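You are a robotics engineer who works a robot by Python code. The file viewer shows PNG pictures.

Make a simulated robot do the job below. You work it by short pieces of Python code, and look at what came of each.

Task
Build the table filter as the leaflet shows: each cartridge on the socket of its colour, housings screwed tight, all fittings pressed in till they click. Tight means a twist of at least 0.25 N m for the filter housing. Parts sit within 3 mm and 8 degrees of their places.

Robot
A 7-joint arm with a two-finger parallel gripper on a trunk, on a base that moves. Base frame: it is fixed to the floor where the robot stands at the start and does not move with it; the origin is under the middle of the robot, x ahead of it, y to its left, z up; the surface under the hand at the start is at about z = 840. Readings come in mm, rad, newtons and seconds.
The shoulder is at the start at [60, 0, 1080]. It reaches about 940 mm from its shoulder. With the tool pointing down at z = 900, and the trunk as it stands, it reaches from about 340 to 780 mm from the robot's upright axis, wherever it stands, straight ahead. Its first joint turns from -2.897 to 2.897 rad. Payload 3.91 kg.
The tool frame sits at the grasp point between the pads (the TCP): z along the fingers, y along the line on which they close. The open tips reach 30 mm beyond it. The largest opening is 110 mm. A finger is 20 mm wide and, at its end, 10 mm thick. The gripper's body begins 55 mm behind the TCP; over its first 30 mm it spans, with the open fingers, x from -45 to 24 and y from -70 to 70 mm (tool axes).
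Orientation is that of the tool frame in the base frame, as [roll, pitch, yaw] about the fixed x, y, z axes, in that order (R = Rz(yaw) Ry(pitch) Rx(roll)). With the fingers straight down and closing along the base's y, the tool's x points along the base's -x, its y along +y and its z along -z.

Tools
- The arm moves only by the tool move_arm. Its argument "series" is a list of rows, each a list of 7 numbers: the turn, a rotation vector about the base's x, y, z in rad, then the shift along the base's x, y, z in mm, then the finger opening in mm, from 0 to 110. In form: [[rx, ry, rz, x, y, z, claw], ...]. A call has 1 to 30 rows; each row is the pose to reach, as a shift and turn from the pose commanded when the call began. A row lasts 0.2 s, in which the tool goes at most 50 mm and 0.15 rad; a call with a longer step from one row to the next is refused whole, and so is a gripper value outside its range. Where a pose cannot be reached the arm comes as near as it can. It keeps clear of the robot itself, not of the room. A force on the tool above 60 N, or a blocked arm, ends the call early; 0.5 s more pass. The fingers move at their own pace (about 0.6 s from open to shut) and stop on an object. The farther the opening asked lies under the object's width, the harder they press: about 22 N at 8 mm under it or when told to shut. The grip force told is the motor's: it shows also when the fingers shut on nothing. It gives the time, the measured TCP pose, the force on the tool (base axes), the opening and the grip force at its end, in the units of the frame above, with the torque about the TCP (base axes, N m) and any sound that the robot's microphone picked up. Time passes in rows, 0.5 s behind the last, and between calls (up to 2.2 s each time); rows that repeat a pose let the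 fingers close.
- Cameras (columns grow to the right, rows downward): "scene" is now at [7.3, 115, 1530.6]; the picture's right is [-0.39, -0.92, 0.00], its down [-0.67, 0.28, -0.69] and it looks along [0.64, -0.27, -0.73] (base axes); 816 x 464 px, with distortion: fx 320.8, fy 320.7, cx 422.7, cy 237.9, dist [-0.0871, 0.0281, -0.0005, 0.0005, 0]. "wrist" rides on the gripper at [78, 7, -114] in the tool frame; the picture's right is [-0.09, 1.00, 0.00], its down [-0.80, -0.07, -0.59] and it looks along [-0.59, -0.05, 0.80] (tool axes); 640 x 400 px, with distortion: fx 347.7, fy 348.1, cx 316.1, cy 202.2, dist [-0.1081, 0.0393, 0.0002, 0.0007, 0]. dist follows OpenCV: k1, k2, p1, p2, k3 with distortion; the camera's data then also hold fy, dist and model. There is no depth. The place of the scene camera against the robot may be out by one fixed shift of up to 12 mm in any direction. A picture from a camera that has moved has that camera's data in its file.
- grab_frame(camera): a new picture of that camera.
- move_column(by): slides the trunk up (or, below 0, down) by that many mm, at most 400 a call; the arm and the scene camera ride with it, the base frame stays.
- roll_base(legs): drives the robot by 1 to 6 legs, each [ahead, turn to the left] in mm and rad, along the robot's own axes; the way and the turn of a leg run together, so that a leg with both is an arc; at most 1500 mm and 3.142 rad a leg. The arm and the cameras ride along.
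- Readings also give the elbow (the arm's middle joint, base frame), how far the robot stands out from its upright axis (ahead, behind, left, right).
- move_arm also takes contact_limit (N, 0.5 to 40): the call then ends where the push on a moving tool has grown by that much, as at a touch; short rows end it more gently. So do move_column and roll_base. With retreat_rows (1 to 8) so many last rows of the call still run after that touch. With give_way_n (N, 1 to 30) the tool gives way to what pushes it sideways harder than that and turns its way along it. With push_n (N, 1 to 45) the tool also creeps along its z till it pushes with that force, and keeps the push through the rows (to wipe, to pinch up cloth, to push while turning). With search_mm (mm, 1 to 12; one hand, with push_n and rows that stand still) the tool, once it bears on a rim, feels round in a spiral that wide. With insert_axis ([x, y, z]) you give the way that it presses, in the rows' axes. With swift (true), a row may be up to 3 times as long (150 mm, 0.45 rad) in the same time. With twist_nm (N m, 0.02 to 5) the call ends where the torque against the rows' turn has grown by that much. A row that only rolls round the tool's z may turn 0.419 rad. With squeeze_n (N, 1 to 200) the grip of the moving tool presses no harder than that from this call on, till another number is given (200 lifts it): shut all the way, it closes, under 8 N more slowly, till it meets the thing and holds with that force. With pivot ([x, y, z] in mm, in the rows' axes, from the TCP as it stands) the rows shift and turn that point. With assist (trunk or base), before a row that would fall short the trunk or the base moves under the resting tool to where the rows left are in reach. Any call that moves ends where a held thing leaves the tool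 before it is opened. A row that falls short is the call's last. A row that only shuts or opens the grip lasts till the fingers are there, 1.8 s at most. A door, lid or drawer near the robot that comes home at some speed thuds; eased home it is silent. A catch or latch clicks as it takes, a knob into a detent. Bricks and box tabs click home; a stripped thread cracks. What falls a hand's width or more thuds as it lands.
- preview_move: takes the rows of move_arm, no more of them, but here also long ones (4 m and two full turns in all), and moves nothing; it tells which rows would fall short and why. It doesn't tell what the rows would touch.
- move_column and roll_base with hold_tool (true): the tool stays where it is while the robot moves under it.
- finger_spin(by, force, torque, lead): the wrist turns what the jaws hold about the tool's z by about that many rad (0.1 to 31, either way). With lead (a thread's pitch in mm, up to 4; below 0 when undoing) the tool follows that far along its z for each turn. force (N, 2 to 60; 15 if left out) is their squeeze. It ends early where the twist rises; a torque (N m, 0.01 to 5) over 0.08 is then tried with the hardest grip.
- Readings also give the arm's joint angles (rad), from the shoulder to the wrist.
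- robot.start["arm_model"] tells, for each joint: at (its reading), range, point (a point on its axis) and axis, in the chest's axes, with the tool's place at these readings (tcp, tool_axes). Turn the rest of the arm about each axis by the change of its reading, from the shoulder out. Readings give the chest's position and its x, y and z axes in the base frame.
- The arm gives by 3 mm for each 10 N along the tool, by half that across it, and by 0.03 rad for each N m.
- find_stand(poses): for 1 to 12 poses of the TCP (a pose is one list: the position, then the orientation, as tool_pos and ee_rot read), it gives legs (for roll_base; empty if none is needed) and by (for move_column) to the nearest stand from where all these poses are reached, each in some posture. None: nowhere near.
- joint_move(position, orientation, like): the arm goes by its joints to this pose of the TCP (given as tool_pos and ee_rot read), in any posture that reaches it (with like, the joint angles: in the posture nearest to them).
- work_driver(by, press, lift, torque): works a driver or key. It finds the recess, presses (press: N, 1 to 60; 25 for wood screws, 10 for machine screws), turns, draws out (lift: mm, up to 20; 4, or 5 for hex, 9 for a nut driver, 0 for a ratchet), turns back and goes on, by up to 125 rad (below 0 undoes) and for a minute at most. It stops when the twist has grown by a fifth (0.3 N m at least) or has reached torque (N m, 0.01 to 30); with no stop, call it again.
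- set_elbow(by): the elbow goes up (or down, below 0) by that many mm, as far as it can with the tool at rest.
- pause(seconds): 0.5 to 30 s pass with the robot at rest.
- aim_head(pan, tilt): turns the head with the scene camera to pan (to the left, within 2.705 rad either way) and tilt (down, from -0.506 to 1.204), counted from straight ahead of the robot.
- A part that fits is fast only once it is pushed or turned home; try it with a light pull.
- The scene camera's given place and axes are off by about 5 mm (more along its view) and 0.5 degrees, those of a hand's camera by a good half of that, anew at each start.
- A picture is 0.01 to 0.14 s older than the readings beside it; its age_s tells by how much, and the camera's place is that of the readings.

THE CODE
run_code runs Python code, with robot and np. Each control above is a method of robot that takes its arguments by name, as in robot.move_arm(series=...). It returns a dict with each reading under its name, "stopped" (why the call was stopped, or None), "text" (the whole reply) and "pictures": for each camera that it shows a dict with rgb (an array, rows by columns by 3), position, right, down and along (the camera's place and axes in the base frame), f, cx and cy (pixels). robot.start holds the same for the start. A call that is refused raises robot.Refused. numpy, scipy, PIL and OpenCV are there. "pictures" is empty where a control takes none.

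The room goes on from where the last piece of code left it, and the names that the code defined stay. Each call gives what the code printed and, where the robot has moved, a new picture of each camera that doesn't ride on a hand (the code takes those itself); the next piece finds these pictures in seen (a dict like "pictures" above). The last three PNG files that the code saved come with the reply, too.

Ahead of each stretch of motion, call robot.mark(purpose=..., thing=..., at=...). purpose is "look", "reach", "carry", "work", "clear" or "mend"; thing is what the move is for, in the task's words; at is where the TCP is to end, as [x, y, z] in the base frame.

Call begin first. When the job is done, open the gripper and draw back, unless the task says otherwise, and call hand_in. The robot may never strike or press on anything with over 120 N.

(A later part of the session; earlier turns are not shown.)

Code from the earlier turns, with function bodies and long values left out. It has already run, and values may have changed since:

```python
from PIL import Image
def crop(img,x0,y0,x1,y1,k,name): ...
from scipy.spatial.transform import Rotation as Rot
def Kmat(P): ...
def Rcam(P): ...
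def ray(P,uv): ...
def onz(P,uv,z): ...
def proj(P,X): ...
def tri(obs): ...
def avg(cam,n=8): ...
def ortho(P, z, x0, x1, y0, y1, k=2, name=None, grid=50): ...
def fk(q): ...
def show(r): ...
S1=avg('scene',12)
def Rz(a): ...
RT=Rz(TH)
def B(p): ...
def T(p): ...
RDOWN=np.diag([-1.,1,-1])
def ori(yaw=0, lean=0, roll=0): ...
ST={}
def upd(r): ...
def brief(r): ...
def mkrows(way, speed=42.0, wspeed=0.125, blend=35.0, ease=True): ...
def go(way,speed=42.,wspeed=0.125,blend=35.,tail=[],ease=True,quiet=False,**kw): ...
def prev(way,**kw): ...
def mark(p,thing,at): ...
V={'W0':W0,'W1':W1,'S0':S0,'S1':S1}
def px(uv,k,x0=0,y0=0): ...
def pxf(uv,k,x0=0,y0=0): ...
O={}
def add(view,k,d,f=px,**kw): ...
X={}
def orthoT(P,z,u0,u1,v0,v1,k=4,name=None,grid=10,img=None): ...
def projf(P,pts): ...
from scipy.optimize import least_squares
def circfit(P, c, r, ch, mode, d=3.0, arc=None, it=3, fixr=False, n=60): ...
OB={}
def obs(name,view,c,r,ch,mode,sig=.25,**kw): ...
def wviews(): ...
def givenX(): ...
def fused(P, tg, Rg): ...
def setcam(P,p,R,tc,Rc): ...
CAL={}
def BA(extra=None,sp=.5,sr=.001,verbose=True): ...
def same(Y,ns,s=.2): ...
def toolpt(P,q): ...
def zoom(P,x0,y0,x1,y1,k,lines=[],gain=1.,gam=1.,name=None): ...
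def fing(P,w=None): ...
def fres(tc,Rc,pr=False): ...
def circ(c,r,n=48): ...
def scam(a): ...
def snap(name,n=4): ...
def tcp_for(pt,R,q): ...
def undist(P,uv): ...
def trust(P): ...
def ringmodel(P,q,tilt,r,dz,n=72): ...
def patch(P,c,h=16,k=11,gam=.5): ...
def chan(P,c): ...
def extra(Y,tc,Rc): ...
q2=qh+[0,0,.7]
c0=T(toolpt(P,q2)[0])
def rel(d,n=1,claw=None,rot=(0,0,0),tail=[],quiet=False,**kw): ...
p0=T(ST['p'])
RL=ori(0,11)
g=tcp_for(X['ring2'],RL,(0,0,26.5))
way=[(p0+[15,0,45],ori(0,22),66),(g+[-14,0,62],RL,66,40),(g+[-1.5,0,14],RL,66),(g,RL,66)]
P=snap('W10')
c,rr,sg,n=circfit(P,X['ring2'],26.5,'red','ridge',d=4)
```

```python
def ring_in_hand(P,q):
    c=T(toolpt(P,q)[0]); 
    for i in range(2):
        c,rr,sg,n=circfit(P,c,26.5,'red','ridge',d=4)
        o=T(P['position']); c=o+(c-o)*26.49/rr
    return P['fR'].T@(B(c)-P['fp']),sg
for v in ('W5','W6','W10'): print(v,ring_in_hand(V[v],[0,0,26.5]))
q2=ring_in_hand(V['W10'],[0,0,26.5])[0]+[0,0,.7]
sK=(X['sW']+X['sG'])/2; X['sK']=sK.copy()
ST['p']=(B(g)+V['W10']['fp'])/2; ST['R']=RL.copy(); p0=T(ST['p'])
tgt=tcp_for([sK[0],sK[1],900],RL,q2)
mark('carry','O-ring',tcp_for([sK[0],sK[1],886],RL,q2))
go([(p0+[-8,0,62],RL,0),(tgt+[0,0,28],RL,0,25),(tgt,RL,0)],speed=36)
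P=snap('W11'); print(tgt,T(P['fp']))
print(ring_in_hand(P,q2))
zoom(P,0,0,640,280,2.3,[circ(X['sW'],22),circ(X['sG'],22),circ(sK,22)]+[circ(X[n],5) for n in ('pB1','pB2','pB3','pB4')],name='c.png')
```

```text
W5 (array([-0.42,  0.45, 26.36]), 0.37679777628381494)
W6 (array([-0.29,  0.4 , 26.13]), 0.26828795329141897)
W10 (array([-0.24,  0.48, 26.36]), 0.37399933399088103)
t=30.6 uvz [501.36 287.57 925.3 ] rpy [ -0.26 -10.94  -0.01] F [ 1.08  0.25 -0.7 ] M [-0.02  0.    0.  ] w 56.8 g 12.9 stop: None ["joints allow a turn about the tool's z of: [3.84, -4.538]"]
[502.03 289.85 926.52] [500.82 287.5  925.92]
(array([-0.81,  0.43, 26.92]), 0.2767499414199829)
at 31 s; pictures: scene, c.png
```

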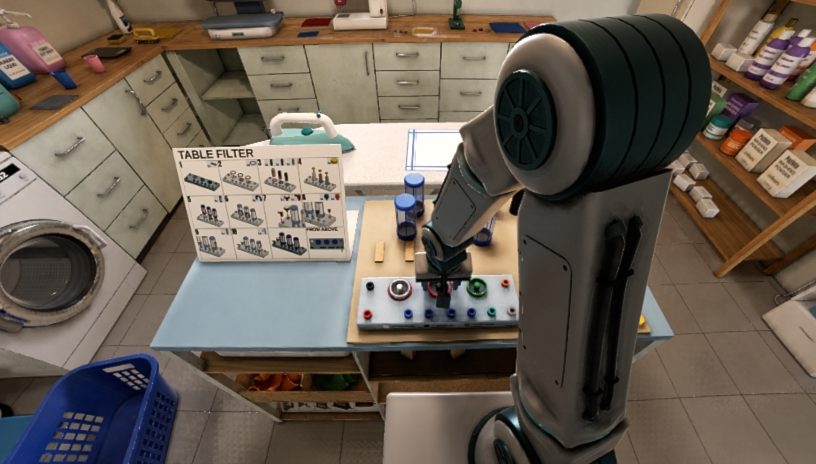

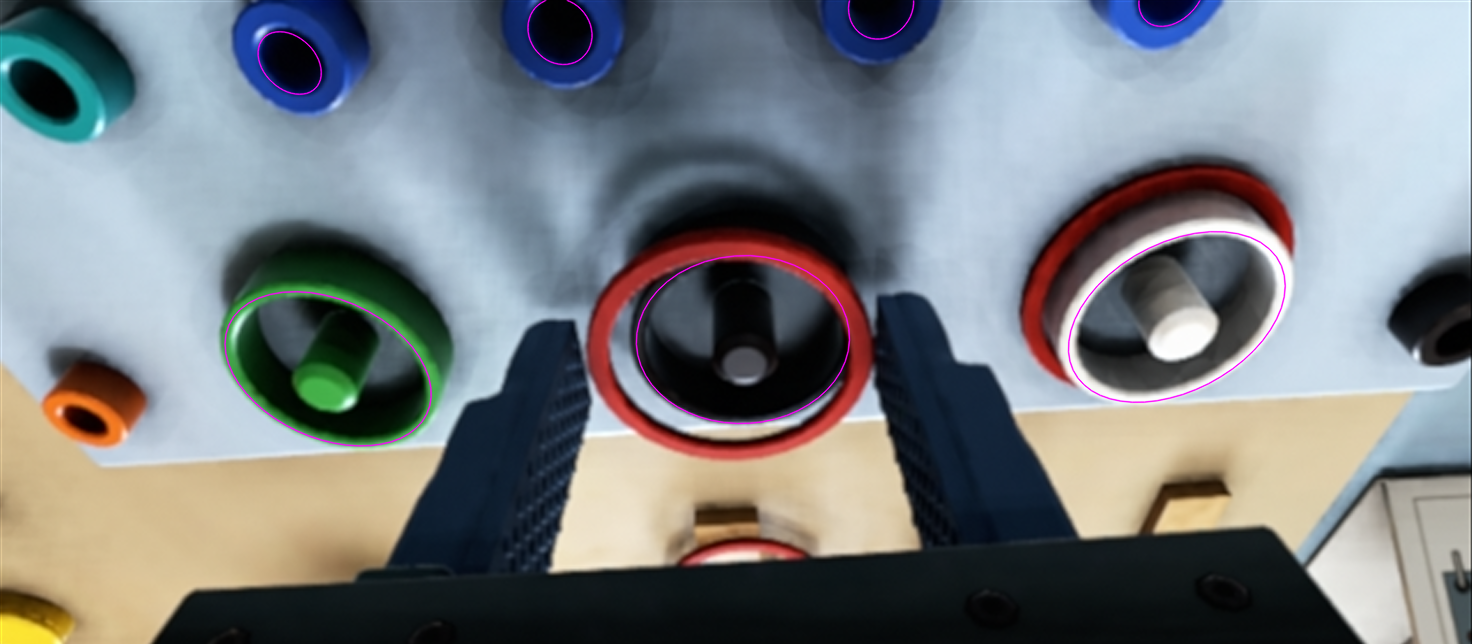

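```python
LM={'pB1':(5.2,'B','up',1.6),'pB2':(5.2,'B','up',1.6),'pB3':(5.2,'B','up',1.6),'pB4':(5.2,'B','up',1.6),'pT':(5.1,'max','up',1.6),'pO':(5.,'R','up',1.6),'pR':(5.1,'R','up',1.6),'pW':(5.1,'R','up',1.6),'pK':(5.,'log','up',1.6),'sW':(22.,'min','ridge',3.5),'sG':(22.,'green','ridge',3.5)}
def autoobs(view,names,minn=40):
    P=V[view]
    for n in names:
        r,ch,mode,d=LM[n]
        try:
            c,_,_,_=circfit(P,X[n],r,ch,mode,d=d+1.2,it=2,fixr=True)
            c,rr,sg,k=circfit(P,c,r,ch,mode,d=d)
        except Exception as e: print(n,'fail'); continue
        ok=sg<.35 and k>=minn and abs(rr-r)<.45 and np.linalg.norm(c-X[n])<4
        print(n,(c-X[n])[:2],'r=%.2f sg=%.2f n=%d'%(rr,sg,k),'' if ok else 'REJ')
        if ok: OB.setdefault(n,{})[view]=(projf(P,B(c))[0],.35 if k>=58 else .8)
def locate(view,sp=.7,sr=.0015):
    P=V[view]; p,R=fused(P,CAL['tg'],CAL['Rg']); ns=[n for n in OB if view in OB[n]]
    def cam(a):
        Q={k:P[k] for k in ['f','fy','cx','cy','dist']}; setcam(Q,p+a[:3],Rot.from_rotvec(a[3:]*1e-3).as_matrix()@R,CAL['tc'],CAL['Rc']); return Q
    def res(a):
        uv=projf(cam(a),np.array([X[n] for n in ns])@RT.T)
        return np.r_[((uv-np.array([OB[n][view][0] for n in ns]))/np.array([OB[n][view][1] for n in ns])[:,None]).ravel(),a[:3]/sp,a[3:]/(sr*1e3)]
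    s=least_squares(res,np.zeros(6),loss='soft_l1',f_scale=2.); P.update(cam(s.x))
    print(view,'shift',T(s.x[:3]),'rot',s.x[3:],'res',s.fun[:-6],'TCP',T(P['fp']),'rpy',np.degrees(Rot.from_matrix(RT.T@P['fR']@RDOWN.T).as_euler('xyz')))
autoobs('W11',['pB1','pB2','pB3','pB4','pT','pO','sW','sG'],30)
s=BA(extra,verbose=1,sp=.7,sr=.0015)
locate('W11')
P=V['W11']; X['sK']=(X['sW']+X['sG'])/2
print('ring',T(toolpt(P,q2)[0]),'socket',X['sK'])
print('black far outer',circfit(P,X['sK']-[0,0,.7],23.4,'lum','up',d=1.2,arc=(-95,95)))
print('black spigot',circfit(P,X['sK']+[0,0,7],5,'lum','down',d=1.2))
```

```text
pB1 [-0.27 -0.04] r=5.32 sg=0.10 n=22 REJ
pB2 [-0.54  0.37] r=5.53 sg=0.21 n=30 
pB3 [-0.05  0.48] r=5.24 sg=0.15 n=45 
pB4 [-0.16  0.62] r=5.26 sg=0.09 n=60 
pT [-0.43  0.95] r=5.09 sg=0.22 n=54 
pO [-0.82  1.35] r=4.79 sg=0.24 n=60 
sW [-0.74 -0.22] r=22.07 sg=0.13 n=59 
sG [-0.66  0.94] r=21.85 sg=0.13 n=60 
cost 13.747788916386053 dcal [ 0.2  -1.84 -0.09  1.99 -0.25 -4.83] sd [0.51 0.25 0.93 2.07 1.39 1.08] tc [  77.66    6.79 -115.07]
W0 [-0.32 -0.24  0.03 -0.35  0.42  0.67]
W1 [ 0.01  0.41 -0.15  0.4   0.05 -0.52]
W2 [ 0.24  0.01 -0.45  0.05  0.21  0.5 ]
W3 [ 0.2   0.54  0.17  0.3  -0.15 -0.02]
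W4 [ 0.08 -0.39 -0.04 -0.01 -0.05  0.1 ]
W6 [-0.61 -0.35 -0.47 -0.11  0.13  0.01]
W7 [ 0.35 -0.    0.41  0.38 -0.43 -0.48]
W8 [-0.04  0.34 -0.07 -0.31  0.01  0.08]
W11 [ 0.04 -0.31  0.6  -0.14 -0.13  0.02]
gauge [506.21 -51.33 890.61] sd [1.12 0.58 2.14] 
pO [515.86 130.17 892.  ] sd [0.67 0.39 0.9 ] 
sW [508.59 380.45 893.98] sd [0.68 0.34 0.89] 
sG [506.39 200.34 893.88] sd [0.66 0.36 0.9 ] 
gG [507.26 200.62 899.12] sd [0.73 0.46 1.22] 
gW [508.52 380.46 898.4 ] sd [0.69 0.33 0.9 ] 
ring2 [643.87 361.98 861.66] sd [0.79 0.38 1.  ] 
ring3 [646.49 282.61 861.65] sd [0.77 0.42 0.98] 
ring1 [644.43 439.2  861.65] sd [0.83 0.45 1.01] 
pW [441.72 131.32 892.  ] sd [0.69 0.45 0.91] 
pT [442.5  176.19 892.  ] sd [0.67 0.4  0.91] 
pB4 [443.02 221.2  892.02] sd [0.65 0.36 0.91] 
pB3 [443.47 266.27 892.  ] sd [0.67 0.4  0.91] 
pB2 [443.66 316.22 891.98] sd [0.65 0.36 0.9 ] 
capA [655.8  -24.82 862.29] sd [1.17 0.72 1.41] 
pK [519.5  450.47 891.99] sd [0.77 0.47 0.91] 
pB1 [444.31 361.29 892.  ] sd [0.68 0.34 0.91] 
pR [444.88 450.97 892.  ] sd [0.76 0.56 0.91] 
W11 shift [ 0.13 -0.28  0.6 ] rot [-0.14 -0.13  0.02] res [-0.04  0.27  0.2   0.12 -0.13 -0.09  0.06  0.26  0.06 -0.23 -0.01 -0.45 -0.43  0.56] TCP [500.95 287.23 926.48] rpy [ -0.28 -11.01   0.01]
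ring [506.36 287.57 899.96] socket [507.49 290.4  893.93]
black far outer (array([507.73, 290.19, 893.23]), 23.468499517846958, 0.15629918445192764, 56)
black spigot (array([507.51, 290.22, 900.93]), 4.723344047894081, 0.16930973958953263, 60)
at 31 s; pictures: none, as the robot has not moved
```

```python
mark('carry','O-ring',T(V['W11']['fp'])+[.9,2.7,-14])
rel([.9,2.7,-2.8],2)
P=snap('W12'); autoobs('W12',['pB2','pB3','pB4','pT','pO','sW','sG'],30); locate('W12')
print('ring',T(toolpt(P,q2)[0]),'socket',X['sK'],ring_in_hand(P,q2))
zoom(P,240,80,400,210,7,[],name='a.png',gam=.6)
```

```text
t=31.3 uvz [502.54 291.64 925.1 ] rpy [ -0.26 -10.94  -0.01] F [-0.57 -0.5   0.7 ] M [ 0.01  0.   -0.01] w 56.8 g 12.7 stop: None ["joints allow a turn about the tool's z of: [3.84, -4.538]"]
pB2 [-0.34  0.77] r=5.86 sg=0.19 n=28 REJ
pB3 [0.18 0.52] r=5.24 sg=0.18 n=43 
pB4 [0.18 0.11] r=5.34 sg=0.12 n=60 
pT [ 0.12 -0.26] r=5.22 sg=0.11 n=33 
pO [ 0.63 -0.24] r=4.90 sg=0.29 n=60 
sW [0.4  1.14] r=22.32 sg=0.14 n=59 
sG [0.52 0.16] r=22.09 sg=0.12 n=60 
W12 shift [ 0.1  -0.65 -0.72] rot [-0.08 -0.36 -0.66] res [-0.22 -0.03 -0.23  0.09 -0.32  0.06  0.64  0.17  0.29 -0.21 -0.36 -0.12] TCP [502.37 291.12 923.88] rpy [ -0.33 -10.99   0.01]
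ring [507.76 291.44 897.36] socket [507.49 290.4  893.93] (array([-0.81,  0.45, 26.79]), 0.24588015095930033)
at 31 s; pictures: scene, a.png
```

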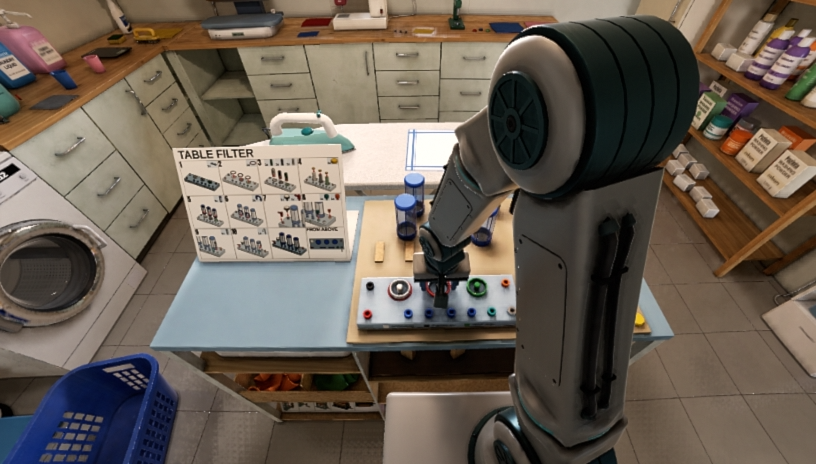

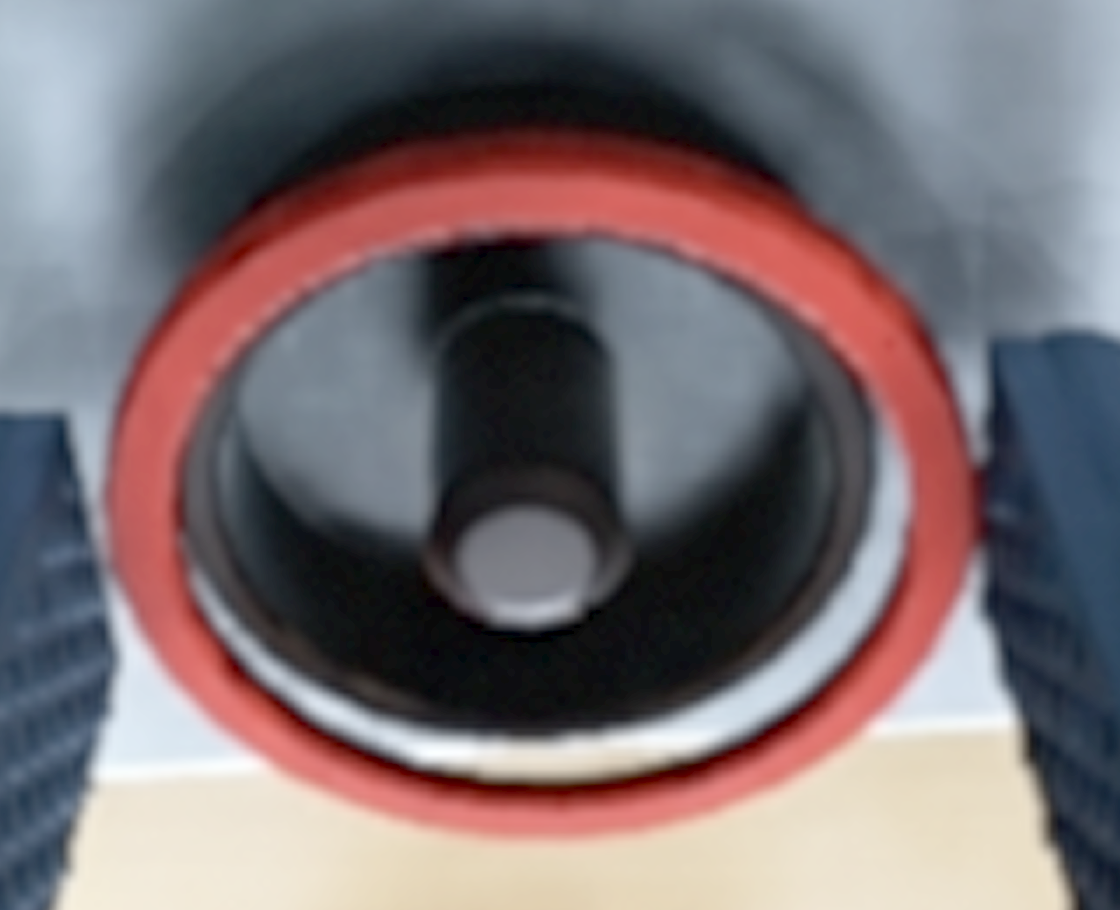

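```python
p0=T(V['W12']['fp']); trust(V['W12']); Rk=ST['R'].copy()
d=np.array([-.4,-.75,0])
go([(p0+d+[0,0,-1.2],Rk,0,.5),(p0+d+[0,0,-10.6],Rk,0)],speed=3.5,contact_limit=7)
P=snap('W13'); autoobs('W13',['pB1','pB2','pB3','pB4','pO','sW','sG'],30); locate('W13')
print('ring',T(toolpt(P,q2)[0]),'socket',X['sK'])
zoom(P,240,80,400,210,7,[],name='a.png',gam=.6)
```

```text
t=32.9 uvz [501.5  291.93 912.  ] rpy [ -0.32 -10.94   0.05] F [0.41 0.03 0.2 ] M [0.   0.   0.01] w 56.8 g 12.8 stop: None ["joints allow a turn about the tool's z of: [3.84, -4.538]"]
pB1 [ 0.08 -0.23] r=5.22 sg=0.06 n=36 
pB2 [ 0.48 -0.24] r=5.29 sg=0.24 n=43 
pB3 [-0.01 -0.22] r=5.31 sg=0.14 n=60 
pB4 [-0.04 -0.35] r=5.26 sg=0.13 n=60 
pO [ 0.14 -0.47] r=4.82 sg=0.23 n=60 
sW [ 0.01 -0.06] r=22.23 sg=0.16 n=60 
sG [ 0.11 -0.37] r=22.02 sg=0.15 n=60 
W13 shift [ 0.05  0.21 -0.16] rot [ 0.11 -0.12  0.02] res [-0.07 -0.06 -0.46  0.41  0.05 -0.02  0.37  0.32 -0.25  0.16  0.27 -1.9   0.46 -0.3 ] TCP [501.92 291.19 912.3 ] rpy [ -0.3  -10.99   0.05]
ring [507.32 291.53 885.78] socket [507.49 290.4  893.93]
at 33 s; pictures: scene, a.png
```

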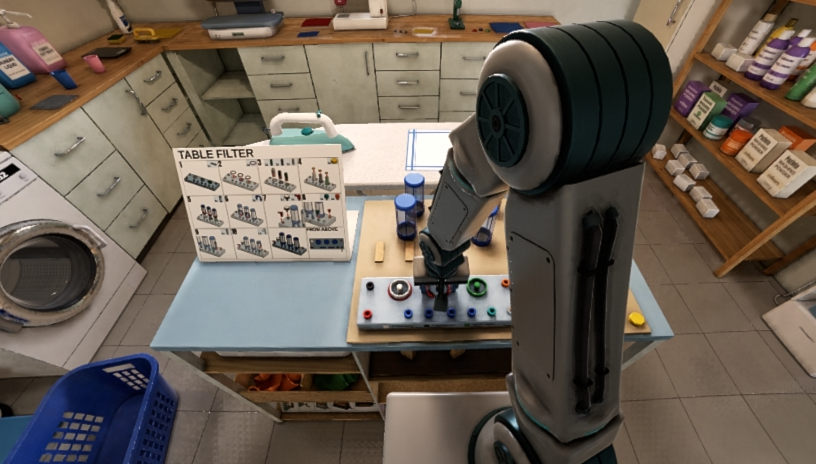

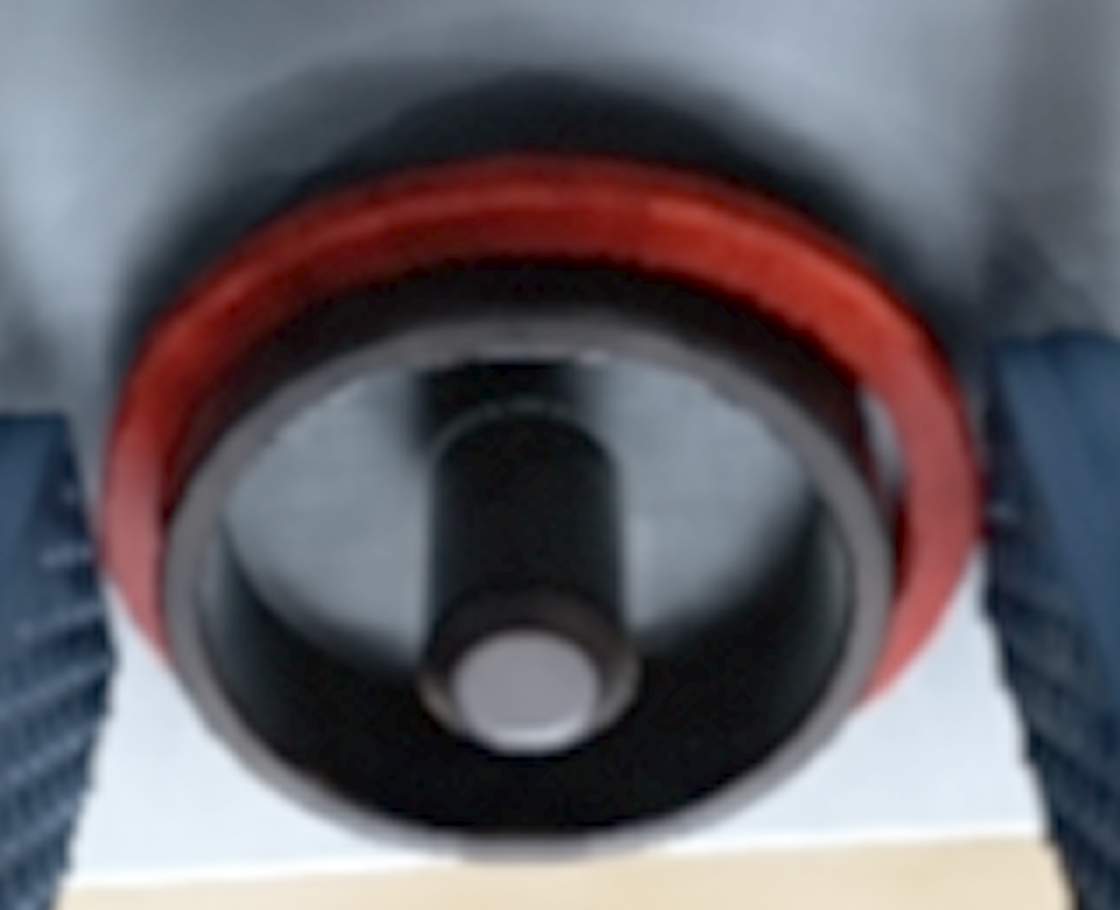

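```python
def go(way,speed=42.,wspeed=0.125,blend=35.,head=[],tail=[],ease=True,quiet=False,**kw):
    if head: ST['claw']=head[-1]
    rows=[[0]*6+[c] for c in head]+mkrows(way,speed,wspeed,blend,ease).tolist()
    for c in tail: rows.append(rows[-1][:6]+[c])
    assert len(rows)<=30,len(rows)
    r=upd(robot.move_arm(series=rows,**kw)); ST['claw']=rows[-1][6]
    if not quiet: brief(r)
    return r
trust(V['W13']); p0=T(ST['p'])
RL=ori(0,10)
g=tcp_for(X['ring3'],RL,(0,0,26.3))
way=[(p0+[0,0,48],RL,66,30),(g+[-12,0,62],RL,66,40),(g+[-1.5,0,14],RL,66),(g,RL,66)]
mark('reach','O-ring',g)
go(way,speed=34,head=[66],tail=[0],squeeze_n=14)
P=snap('W14'); print(g,T(P['fp']))
q,sg=ring_in_hand(P,[0,0,26.5]); print(q,sg)
zoom(P,0,0,640,280,2.3,[circ(X['ring3'],26.5)],name='c.png')
```

```text
t=36.2 uvz [641.41 283.54 887.7 ] rpy [  0.15 -10.08  -0.13] F [ 0.98 -0.41  1.4 ] M [-0.04 -0.01  0.  ] w 57.2 g 12.7 stop: None ["joints allow a turn about the tool's z of: [3.84, -4.189]"]
[641.92 282.61 887.55] [642.67 283.23 888.28]
[ 0.42  0.36 25.24] 0.22119048829276236
at 36 s; pictures: scene, c.png
```

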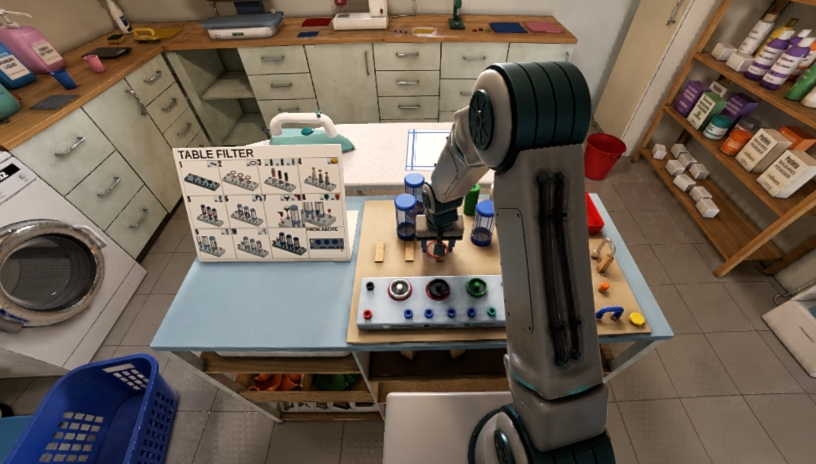

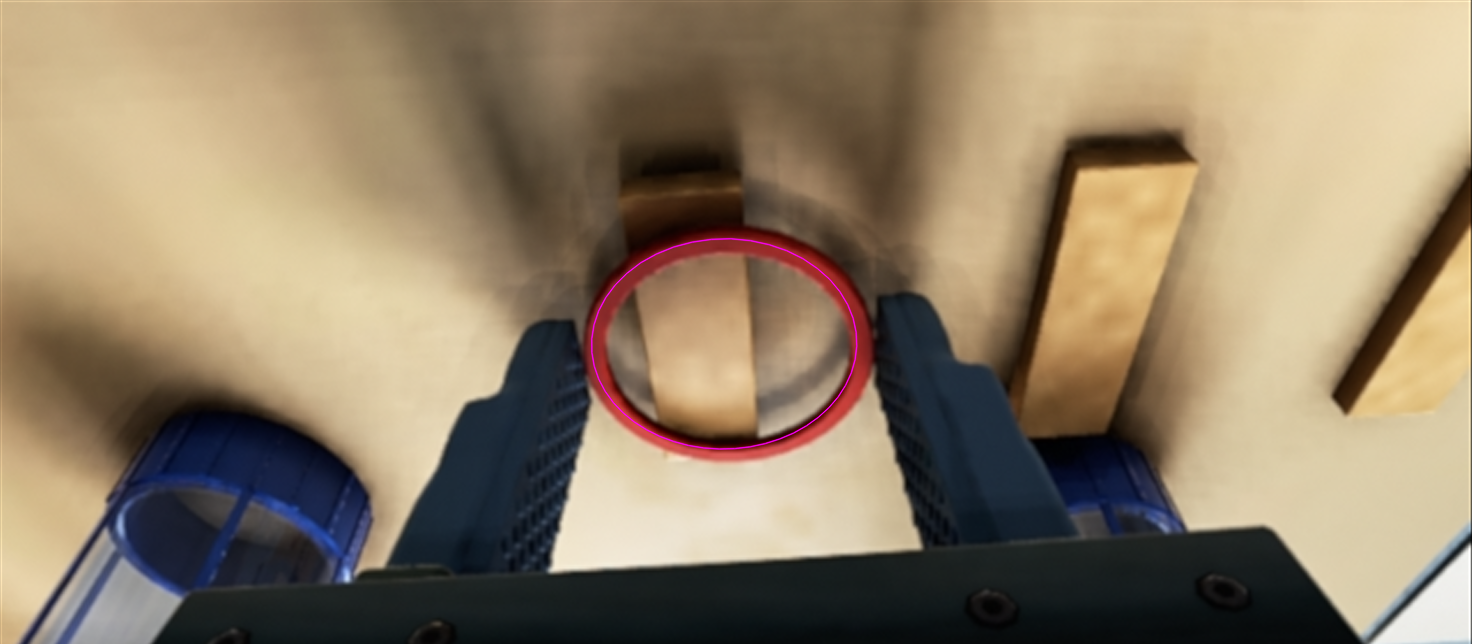

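```python
q2=np.array([.1,.4,26.5])
ST['p']=(B(g)+V['W14']['fp']+V['W14']['tp'])/3; ST['R']=RL.copy(); p0=T(ST['p'])
sG=X['sG']
tgt=tcp_for([sG[0]+.6,sG[1]+1.2,899],RL,q2)
way=[(p0+[-8,0,62],RL,0),(tgt+[0,0,28],RL,0,25),(tgt,RL,0)]
prev(way,speed=36)
mark('carry','O-ring',tcp_for([sG[0],sG[1],886],RL,q2))
go(way,speed=36); print(ST['r']['joint angles'])
P=snap('W15'); print(tgt,T(P['fp']))
print(ring_in_hand(P,q2))
autoobs('W15',['pB2','pB3','pB4','pT','pW','pO','sW'],30); locate('W15')
print('ring',T(toolpt(P,q2)[0]),'socket',X['sG'])
zoom(P,0,0,640,280,2.3,[circ(X['sG'],22)]+[circ(X[n],5) for n in ('pT','pW','pO','pB2','pB3','pB4')],name='c.png')
```

```text
9 every row is in reach
t=38.4 uvz [502.2  202.22 925.6 ] rpy [ 0.15 -9.97 -0.01] F [-0.88  0.76  0.2 ] M [-0.01 -0.01 -0.04] w 57.2 g 12.5 stop: None ["joints allow a turn about the tool's z of: [4.189, -4.189]"]
[-0.01, 0.276, 0.079, 2.471, -0.12, 0.222, 0.169]
[502.49 201.14 925.11] [503.05 202.65 925.74]
(array([ 0.41,  0.35, 25.15]), 0.2523149068980371)
numpy/_core/fromnumeric.py:3860: RuntimeWarning: Mean of empty slice.
  return _methods._mean(a, axis=axis, dtype=dtype,
numpy/_core/_methods.py:144: RuntimeWarning: invalid value encountered in scalar divide
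  ret = ret.dtype.type(ret / rcount)
pB2 fail
pB3 fail
pB4 [-0.2   1.49] r=5.85 sg=0.16 n=23 REJ
pT [0.76 1.1 ] r=5.35 sg=0.08 n=39 
pW [0.53 0.75] r=5.01 sg=0.08 n=55 
pO [0.89 1.09] r=5.02 sg=0.07 n=60 
sW fail
W15 shift [-0.58 -1.14 -0.29] rot [-0.09 -0.02 -0.34] res [-0.72 -0.19  0.85  0.39 -0.27 -0.33] TCP [502.47 201.51 925.45] rpy [  0.16 -10.05  -0.  ]
ring [507.   201.99 899.34] socket [506.39 200.34 893.88]
at 38 s; pictures: scene, c.png
```

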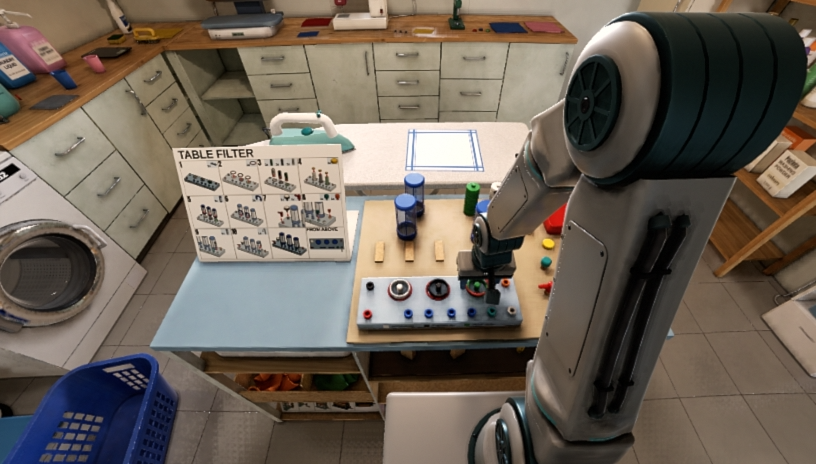

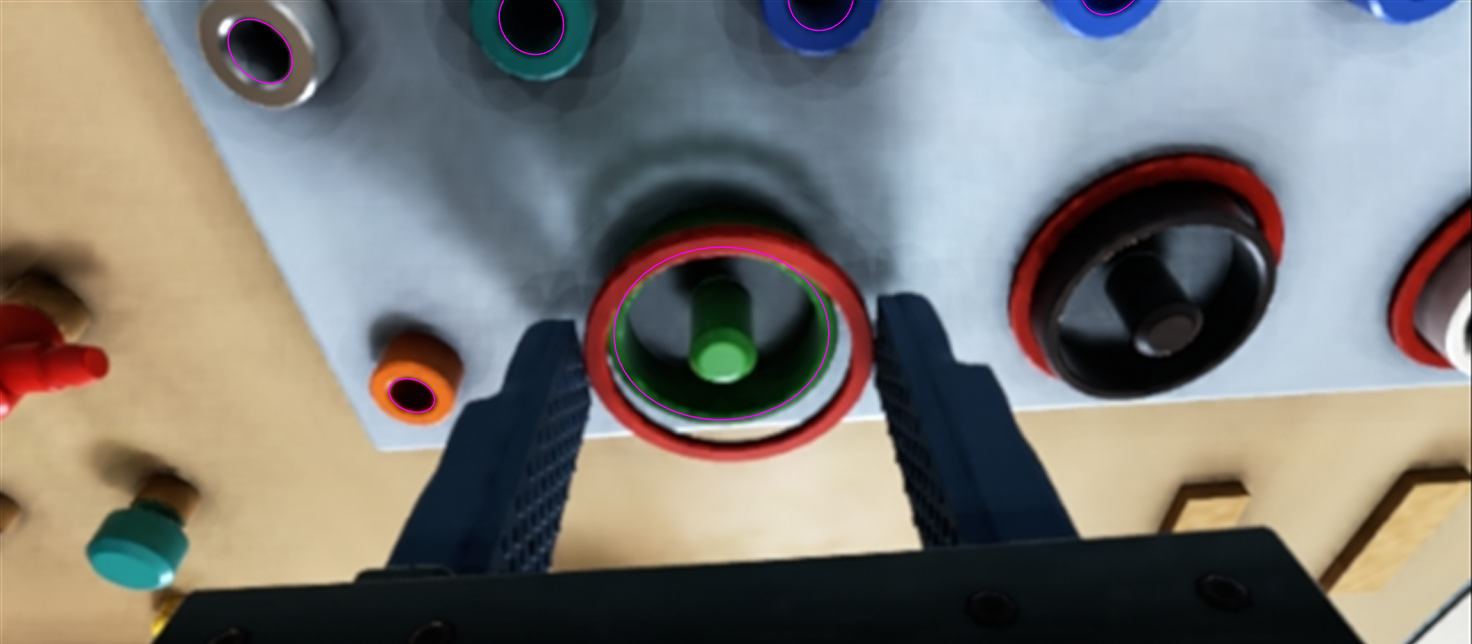

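```python
p0=T(V['W15']['fp']); trust(V['W15']); Rk=ST['R'].copy()
d=np.array([-.4,-1.6,0])
go([(p0+d+[0,0,-1.8],Rk,0,.5),(p0+d+[0,0,-12.3],Rk,0)],speed=3.5,contact_limit=7)
P=snap('W16'); autoobs('W16',['pB3','pB4','pT','pW','pO','sG'],30); locate('W16')
print('ring',T(toolpt(P,q2)[0]),'socket',X['sG'])
zoom(P,240,80,400,210,7,[],name='a.png',gam=.6)
```

```text
t=40.0 uvz [503.53 200.13 913.9 ] rpy [  0.15 -10.08  -0.13] F [ 0.41 -0.29 -1.  ] M [ 0.02 -0.03  0.01] w 57.2 g 13.2 stop: None ["joints allow a turn about the tool's z of: [4.189, -4.363]"]
pB3 [0.5  0.89] r=5.50 sg=0.08 n=30 
pB4 [ 0.69 -0.01] r=5.45 sg=0.33 n=38 
pT [ 0.79 -0.65] r=5.48 sg=0.12 n=53 
pW [ 0.5  -1.47] r=5.13 sg=0.06 n=55 
pO [ 1.59 -1.06] r=5.09 sg=0.14 n=60 
sG [ 1.54 -0.14] r=22.18 sg=0.12 n=60 
W16 shift [-0.08  0.09 -1.7 ] rot [-0.23 -0.4  -0.46] res [-0.36  0.25 -0.22 -0.17  1.13  0.28  0.21 -0.77  0.4  -0.42 -0.62  0.34] TCP [502.62 199.62 912.85] rpy [  0.2  -10.09  -0.13]
ring [507.17 200.1  886.75] socket [506.39 200.34 893.88]
at 40 s; pictures: scene, a.png
```

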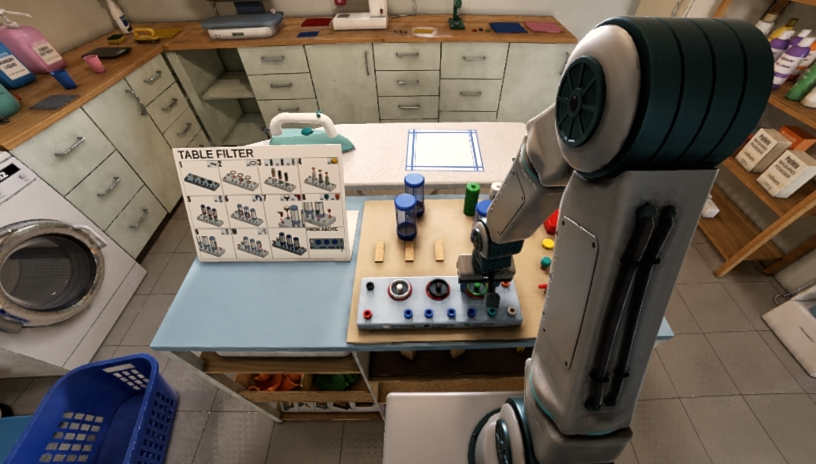

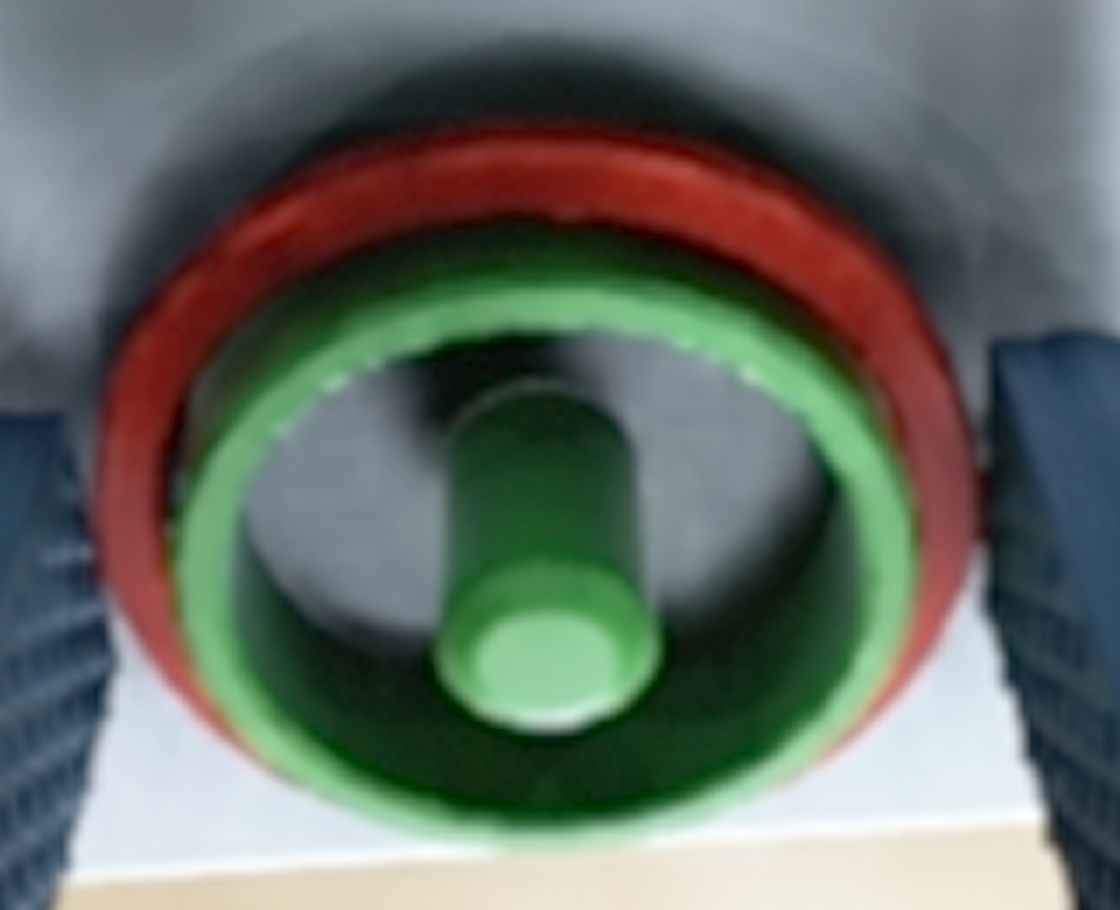

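```python
for nm,uv in dict(G=(835,192),W=(1057,190),K=(1277,192)).items():
    print(nm,[T(onz(S1,px(uv,9,380,165),z)) for z in (945,955,965)])
for nm,uv in dict(G=(803,455),K=(1215,447),H1=(240,676),H3=(912,728)).items(): print(nm,'front',T(onz(S1,px(uv,9,380,165),849.5)))
for nm,uv in dict(H1=(226,315),H2=(305,122),H3=(962,372)).items(): print(nm,[T(onz(S1,px(uv,9,380,165),z)) for z in (975,980)])
print('capB',T(onz(S1,px((1325,568),9,380,165),862.3)),T(onz(V['W1'],O['capB']['W1'],862.3)))
orthoT(S1,849.5,640,900,-60,420,3,'a.png',grid=20)
orthoT(V['W3'],849.5,700,900,100,300,5,'b.png',grid=10)
```

```text
G [array([802.71, 175.16, 945.  ]), array([791.01, 177.97, 955.  ]), array([779.31, 180.78, 965.  ])]
W [array([801.8 , 104.88, 945.  ]), array([790.11, 108.88, 955.  ]), array([778.43, 112.89, 965.  ])]
K [array([799.17,  34.87, 945.  ]), array([787.53,  40.06, 955.  ]), array([775.89,  45.25, 965.  ])]
G front [781.32 177.59 849.5 ]
K front [780.71  38.14 849.5 ]
H1 front [691.59 365.   849.5 ]
H3 front [663.52 159.25 849.5 ]
H1 [array([719.93, 364.25, 975.  ]), array([714.51, 364.04, 980.  ])]
H2 [array([805.24, 340.36, 975.  ]), array([799.05, 340.37, 980.  ])]
H3 [array([689.83, 158.61, 975.  ]), array([684.67, 160.24, 980.  ])]
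capB [713.59  20.46 862.3 ] [708.93  20.84 862.3 ]
at 40 s; pictures: a.png, b.png
```

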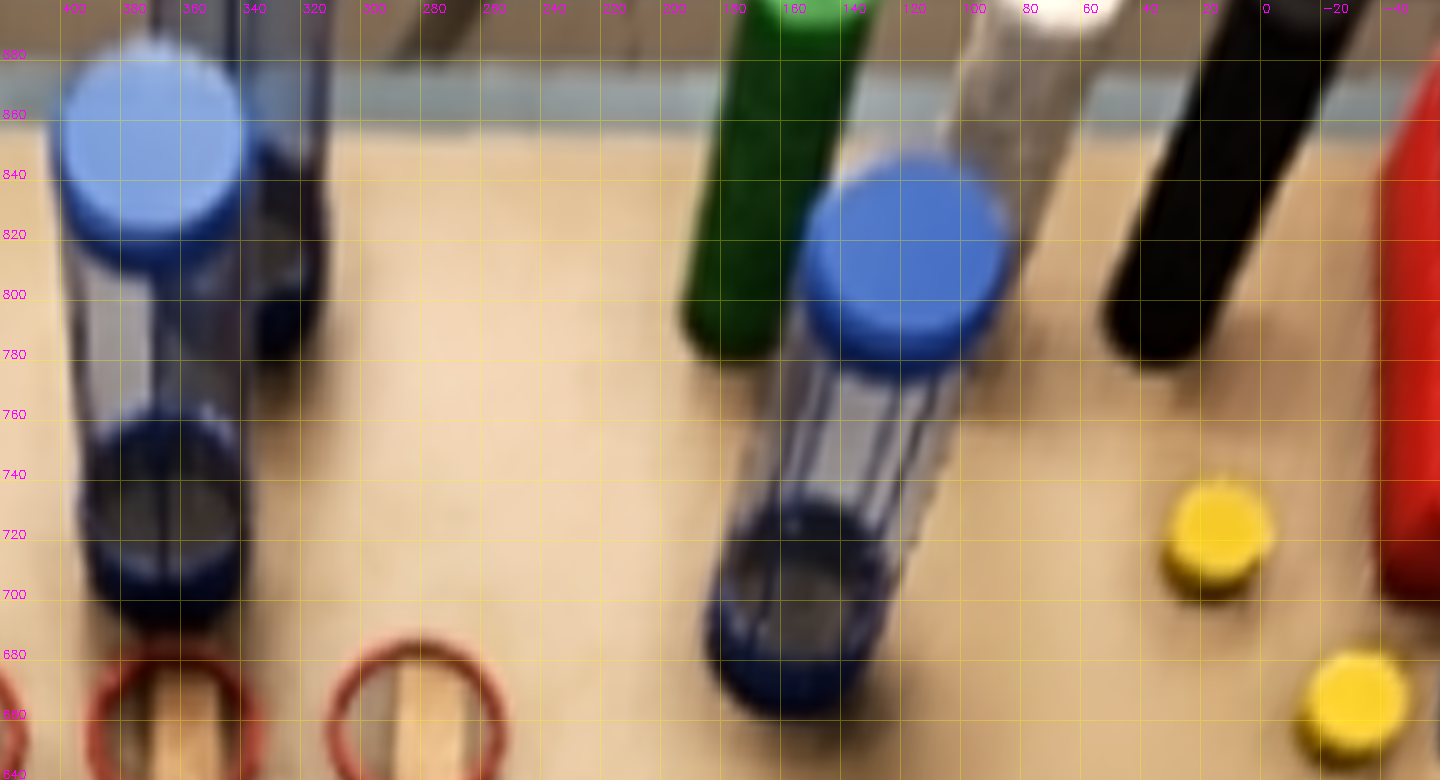

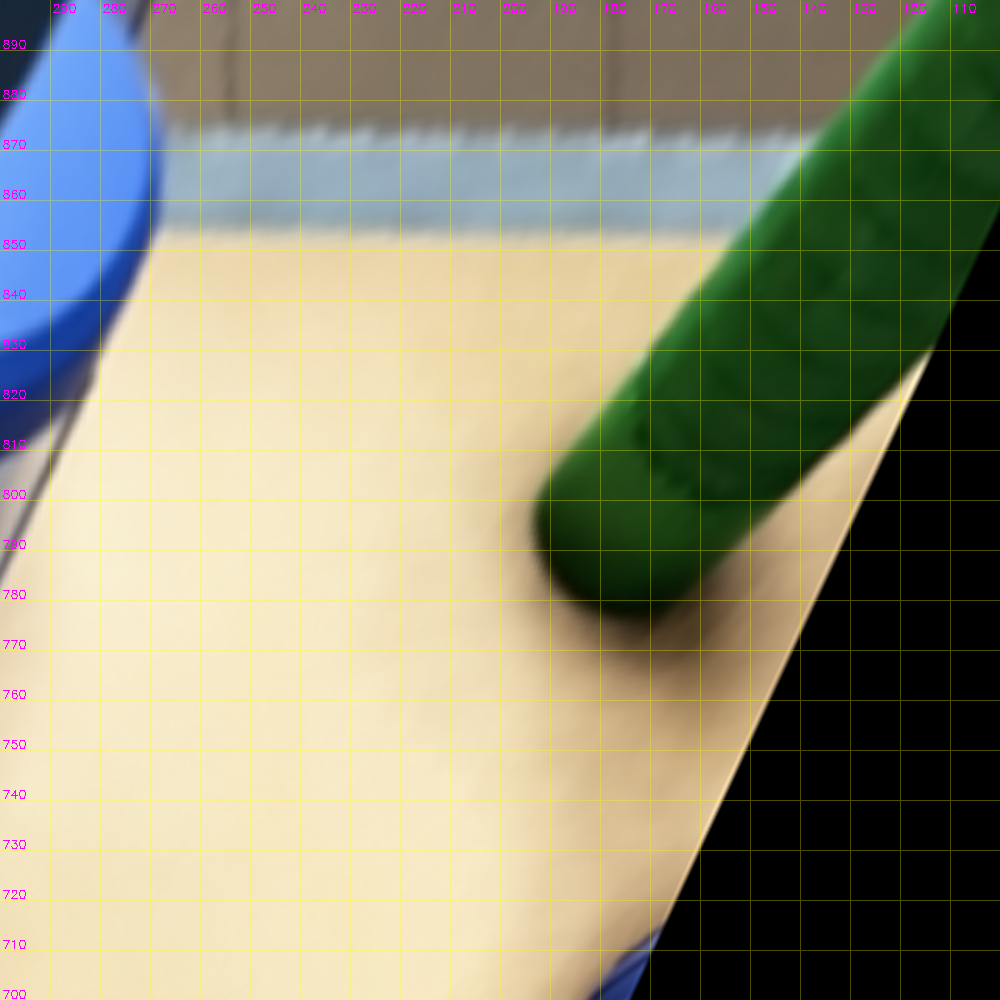

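```python
trust(V['W16']); p0=T(ST['p'])
R0=ori()
pre=np.array([794,107,998.])
way=[(p0+[0,0,45],RL,66,25),((600,168,1042),ori(0,5),58,60),((780,112,1042),R0,50,30),(pre,R0,50)]
prev(way)
mark('reach','white cartridge',pre-[0,0,45])
go(way,head=[66])
P=snap('W17'); print(T(P['fp']))
def cyl(c,r,z0,z1): return [circ((c[0],c[1],z0),r),circ((c[0],c[1],z1),r)]
zoom(P,0,0,640,280,2.3,cyl((794,107),17.5,849.5,951)+cyl((794,175.5),17.5,849.5,951)+cyl((793,37),17.5,849.5,951),name='c.png')
zoom(P,160,0,480,250,4,[],name='a.png')
```

```text
12 every row is in reach
t=43.3 uvz [793.77 107.26 997.8 ] rpy [-0.02  0.06  0.22] F [-0.19  0.25  0.1 ] M [ 0.02 -0.03  0.  ] w 50.0 g 0.1 stop: None ["joints allow a turn about the tool's z of: [3.491, -3.316]"]
[794.11 106.46 997.83]
at 43 s; pictures: scene, c.png, a.png
```

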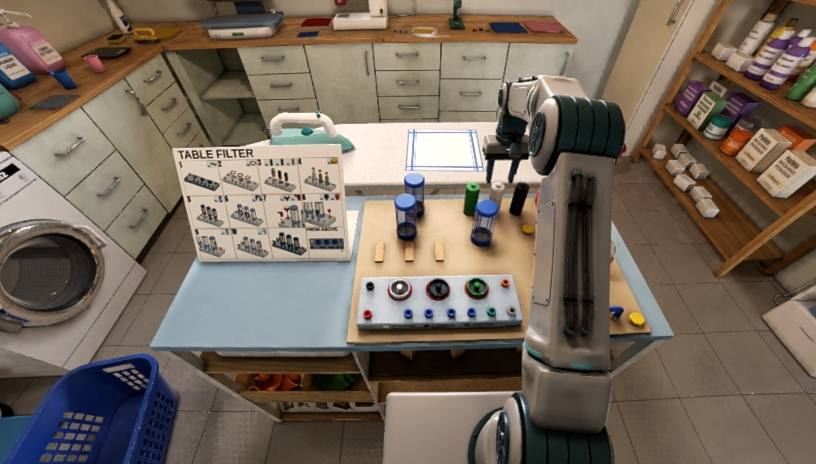

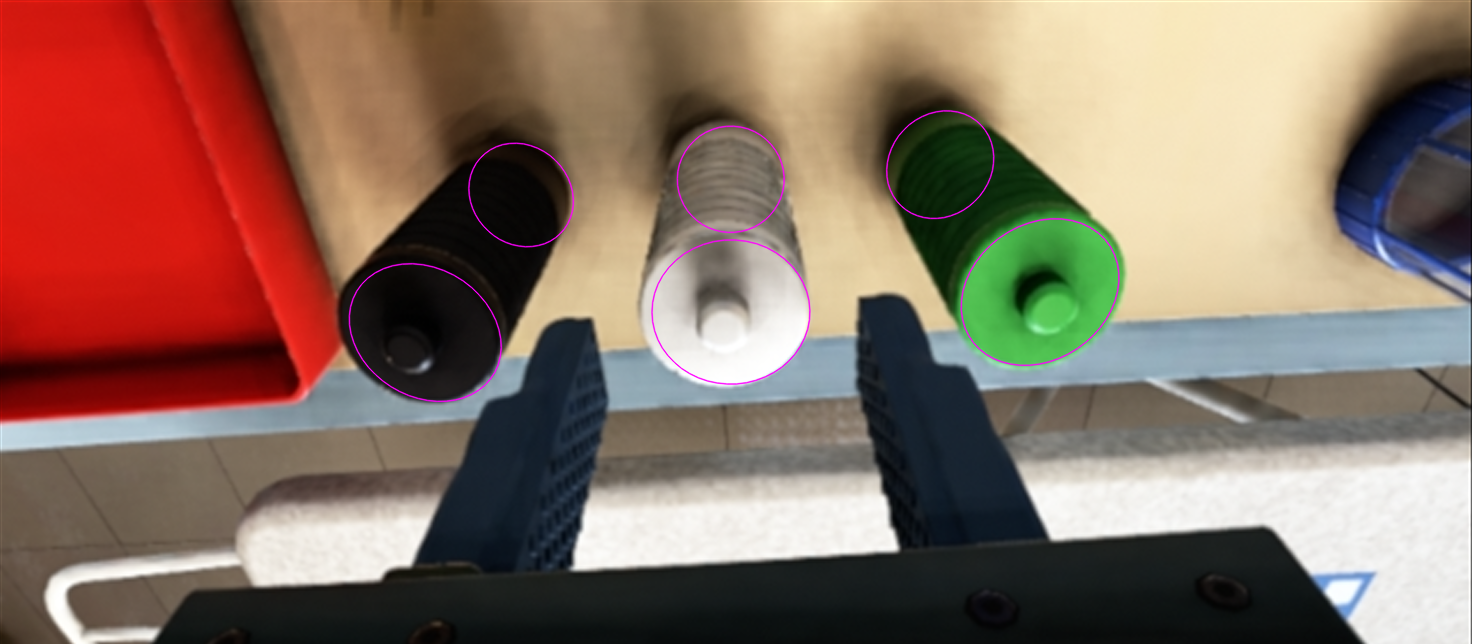

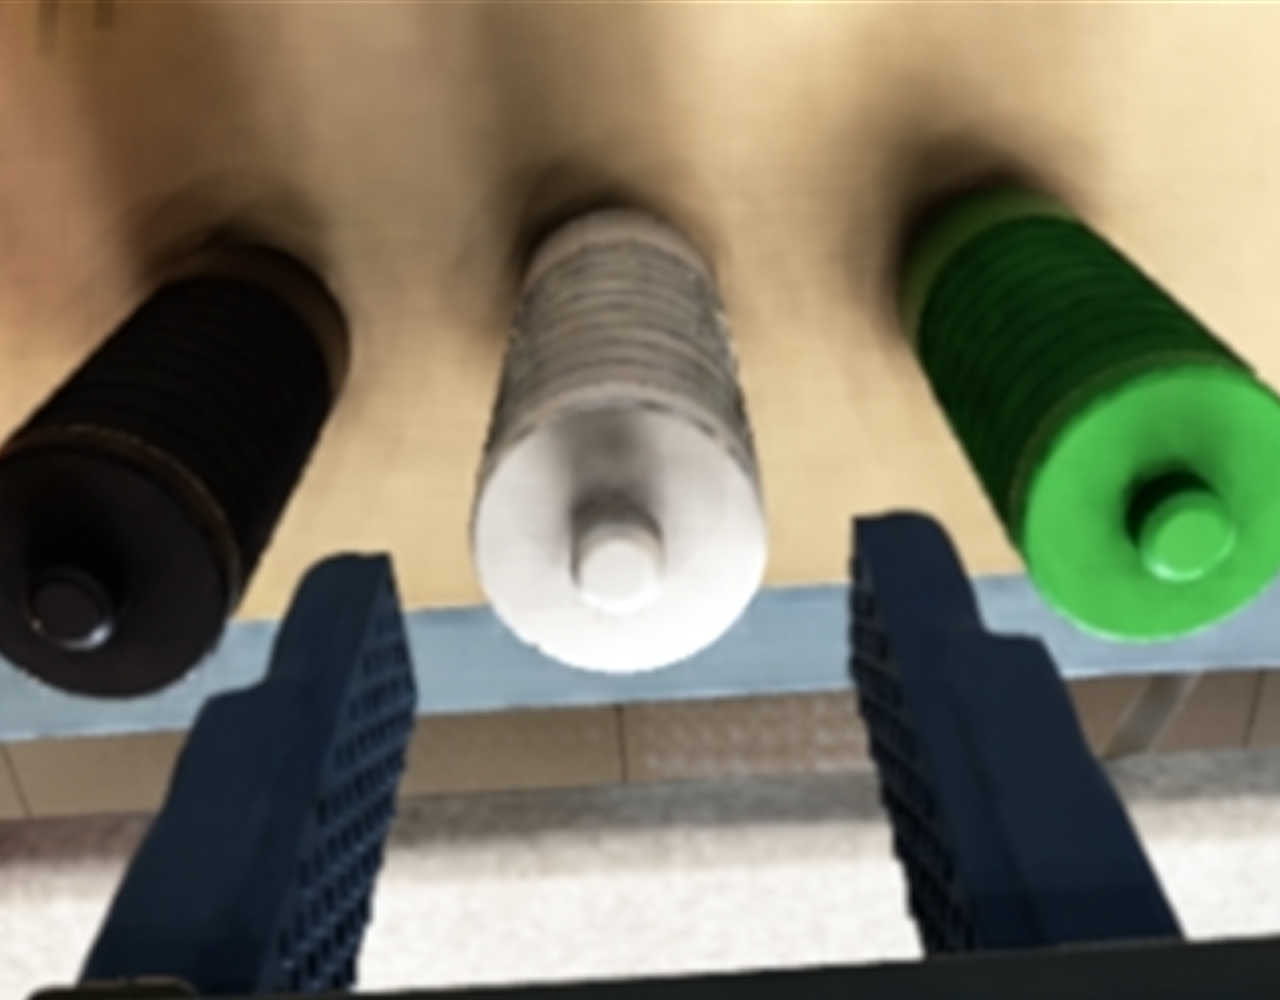

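```python
P=V['W17']
for z in (951,953,955):
    print(z,'W',circfit(P,(793,106,z),18,'B','down',d=2,arc=(-110,110)),'G',circfit(P,(793,175.5,z),18,'green','down',d=2,arc=(20,340)),'K',circfit(P,(793,37,z),18,'lum','up',d=2,arc=(-120,40)))
print('bottom W',circfit(P,(793,106,849.5),18,'B','down',d=2,arc=(110,250)))
print('bottom G',circfit(P,(793,175.5,849.5),18,'R','up',d=2,arc=(150,290)))
print('bottom K',circfit(P,(793,37,849.5),18,'R','up',d=2,arc=(70,210)))
a=orthoT(P,849.5,765,825,10,200,7,grid=5); b=orthoT(P,953,765,825,10,200,7,grid=5)
Image.fromarray(np.vstack([(255*(x/255.)**.7).astype(np.uint8) for x in (a,b)])).save('a.png')
```

```text
951 W (array([793.72, 105.62, 951.  ]), 18.49249775000575, 0.1776962334208904, 60) G (array([793.69, 175.48, 951.  ]), 18.6269873709084, 0.15770190798937792, 60) K (array([792.42,  35.18, 951.  ]), 18.174586759843898, 0.062272921409488965, 60)
953 W (array([792.77, 105.71, 953.  ]), 18.264024251934174, 0.17449279920509053, 60) G (array([792.74, 174.71, 953.  ]), 18.396982386096305, 0.15523923407780224, 60) K (array([791.48,  36.14, 953.  ]), 17.94964482858069, 0.061665992186186444, 60)
955 W (array([791.82, 105.8 , 955.  ]), 18.035527417913144, 0.171777058100032, 60) G (array([791.79, 173.94, 955.  ]), 18.166893096872265, 0.1528019267701014, 60) K (array([790.55,  37.1 , 955.  ]), 17.72690389890812, 0.061039728108277944, 60)
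bottom W (array([791.92, 104.07, 849.5 ]), 16.974079416555337, 0.1430581815382311, 60)
bottom G (array([790.89, 174.36, 849.5 ]), 18.198946608171944, 0.3642201263055885, 60)
bottom K (array([793.44,  33.07, 849.5 ]), 20.330615766039124, 0.2007692778528963, 54)
at 43 s; pictures: a.png
```

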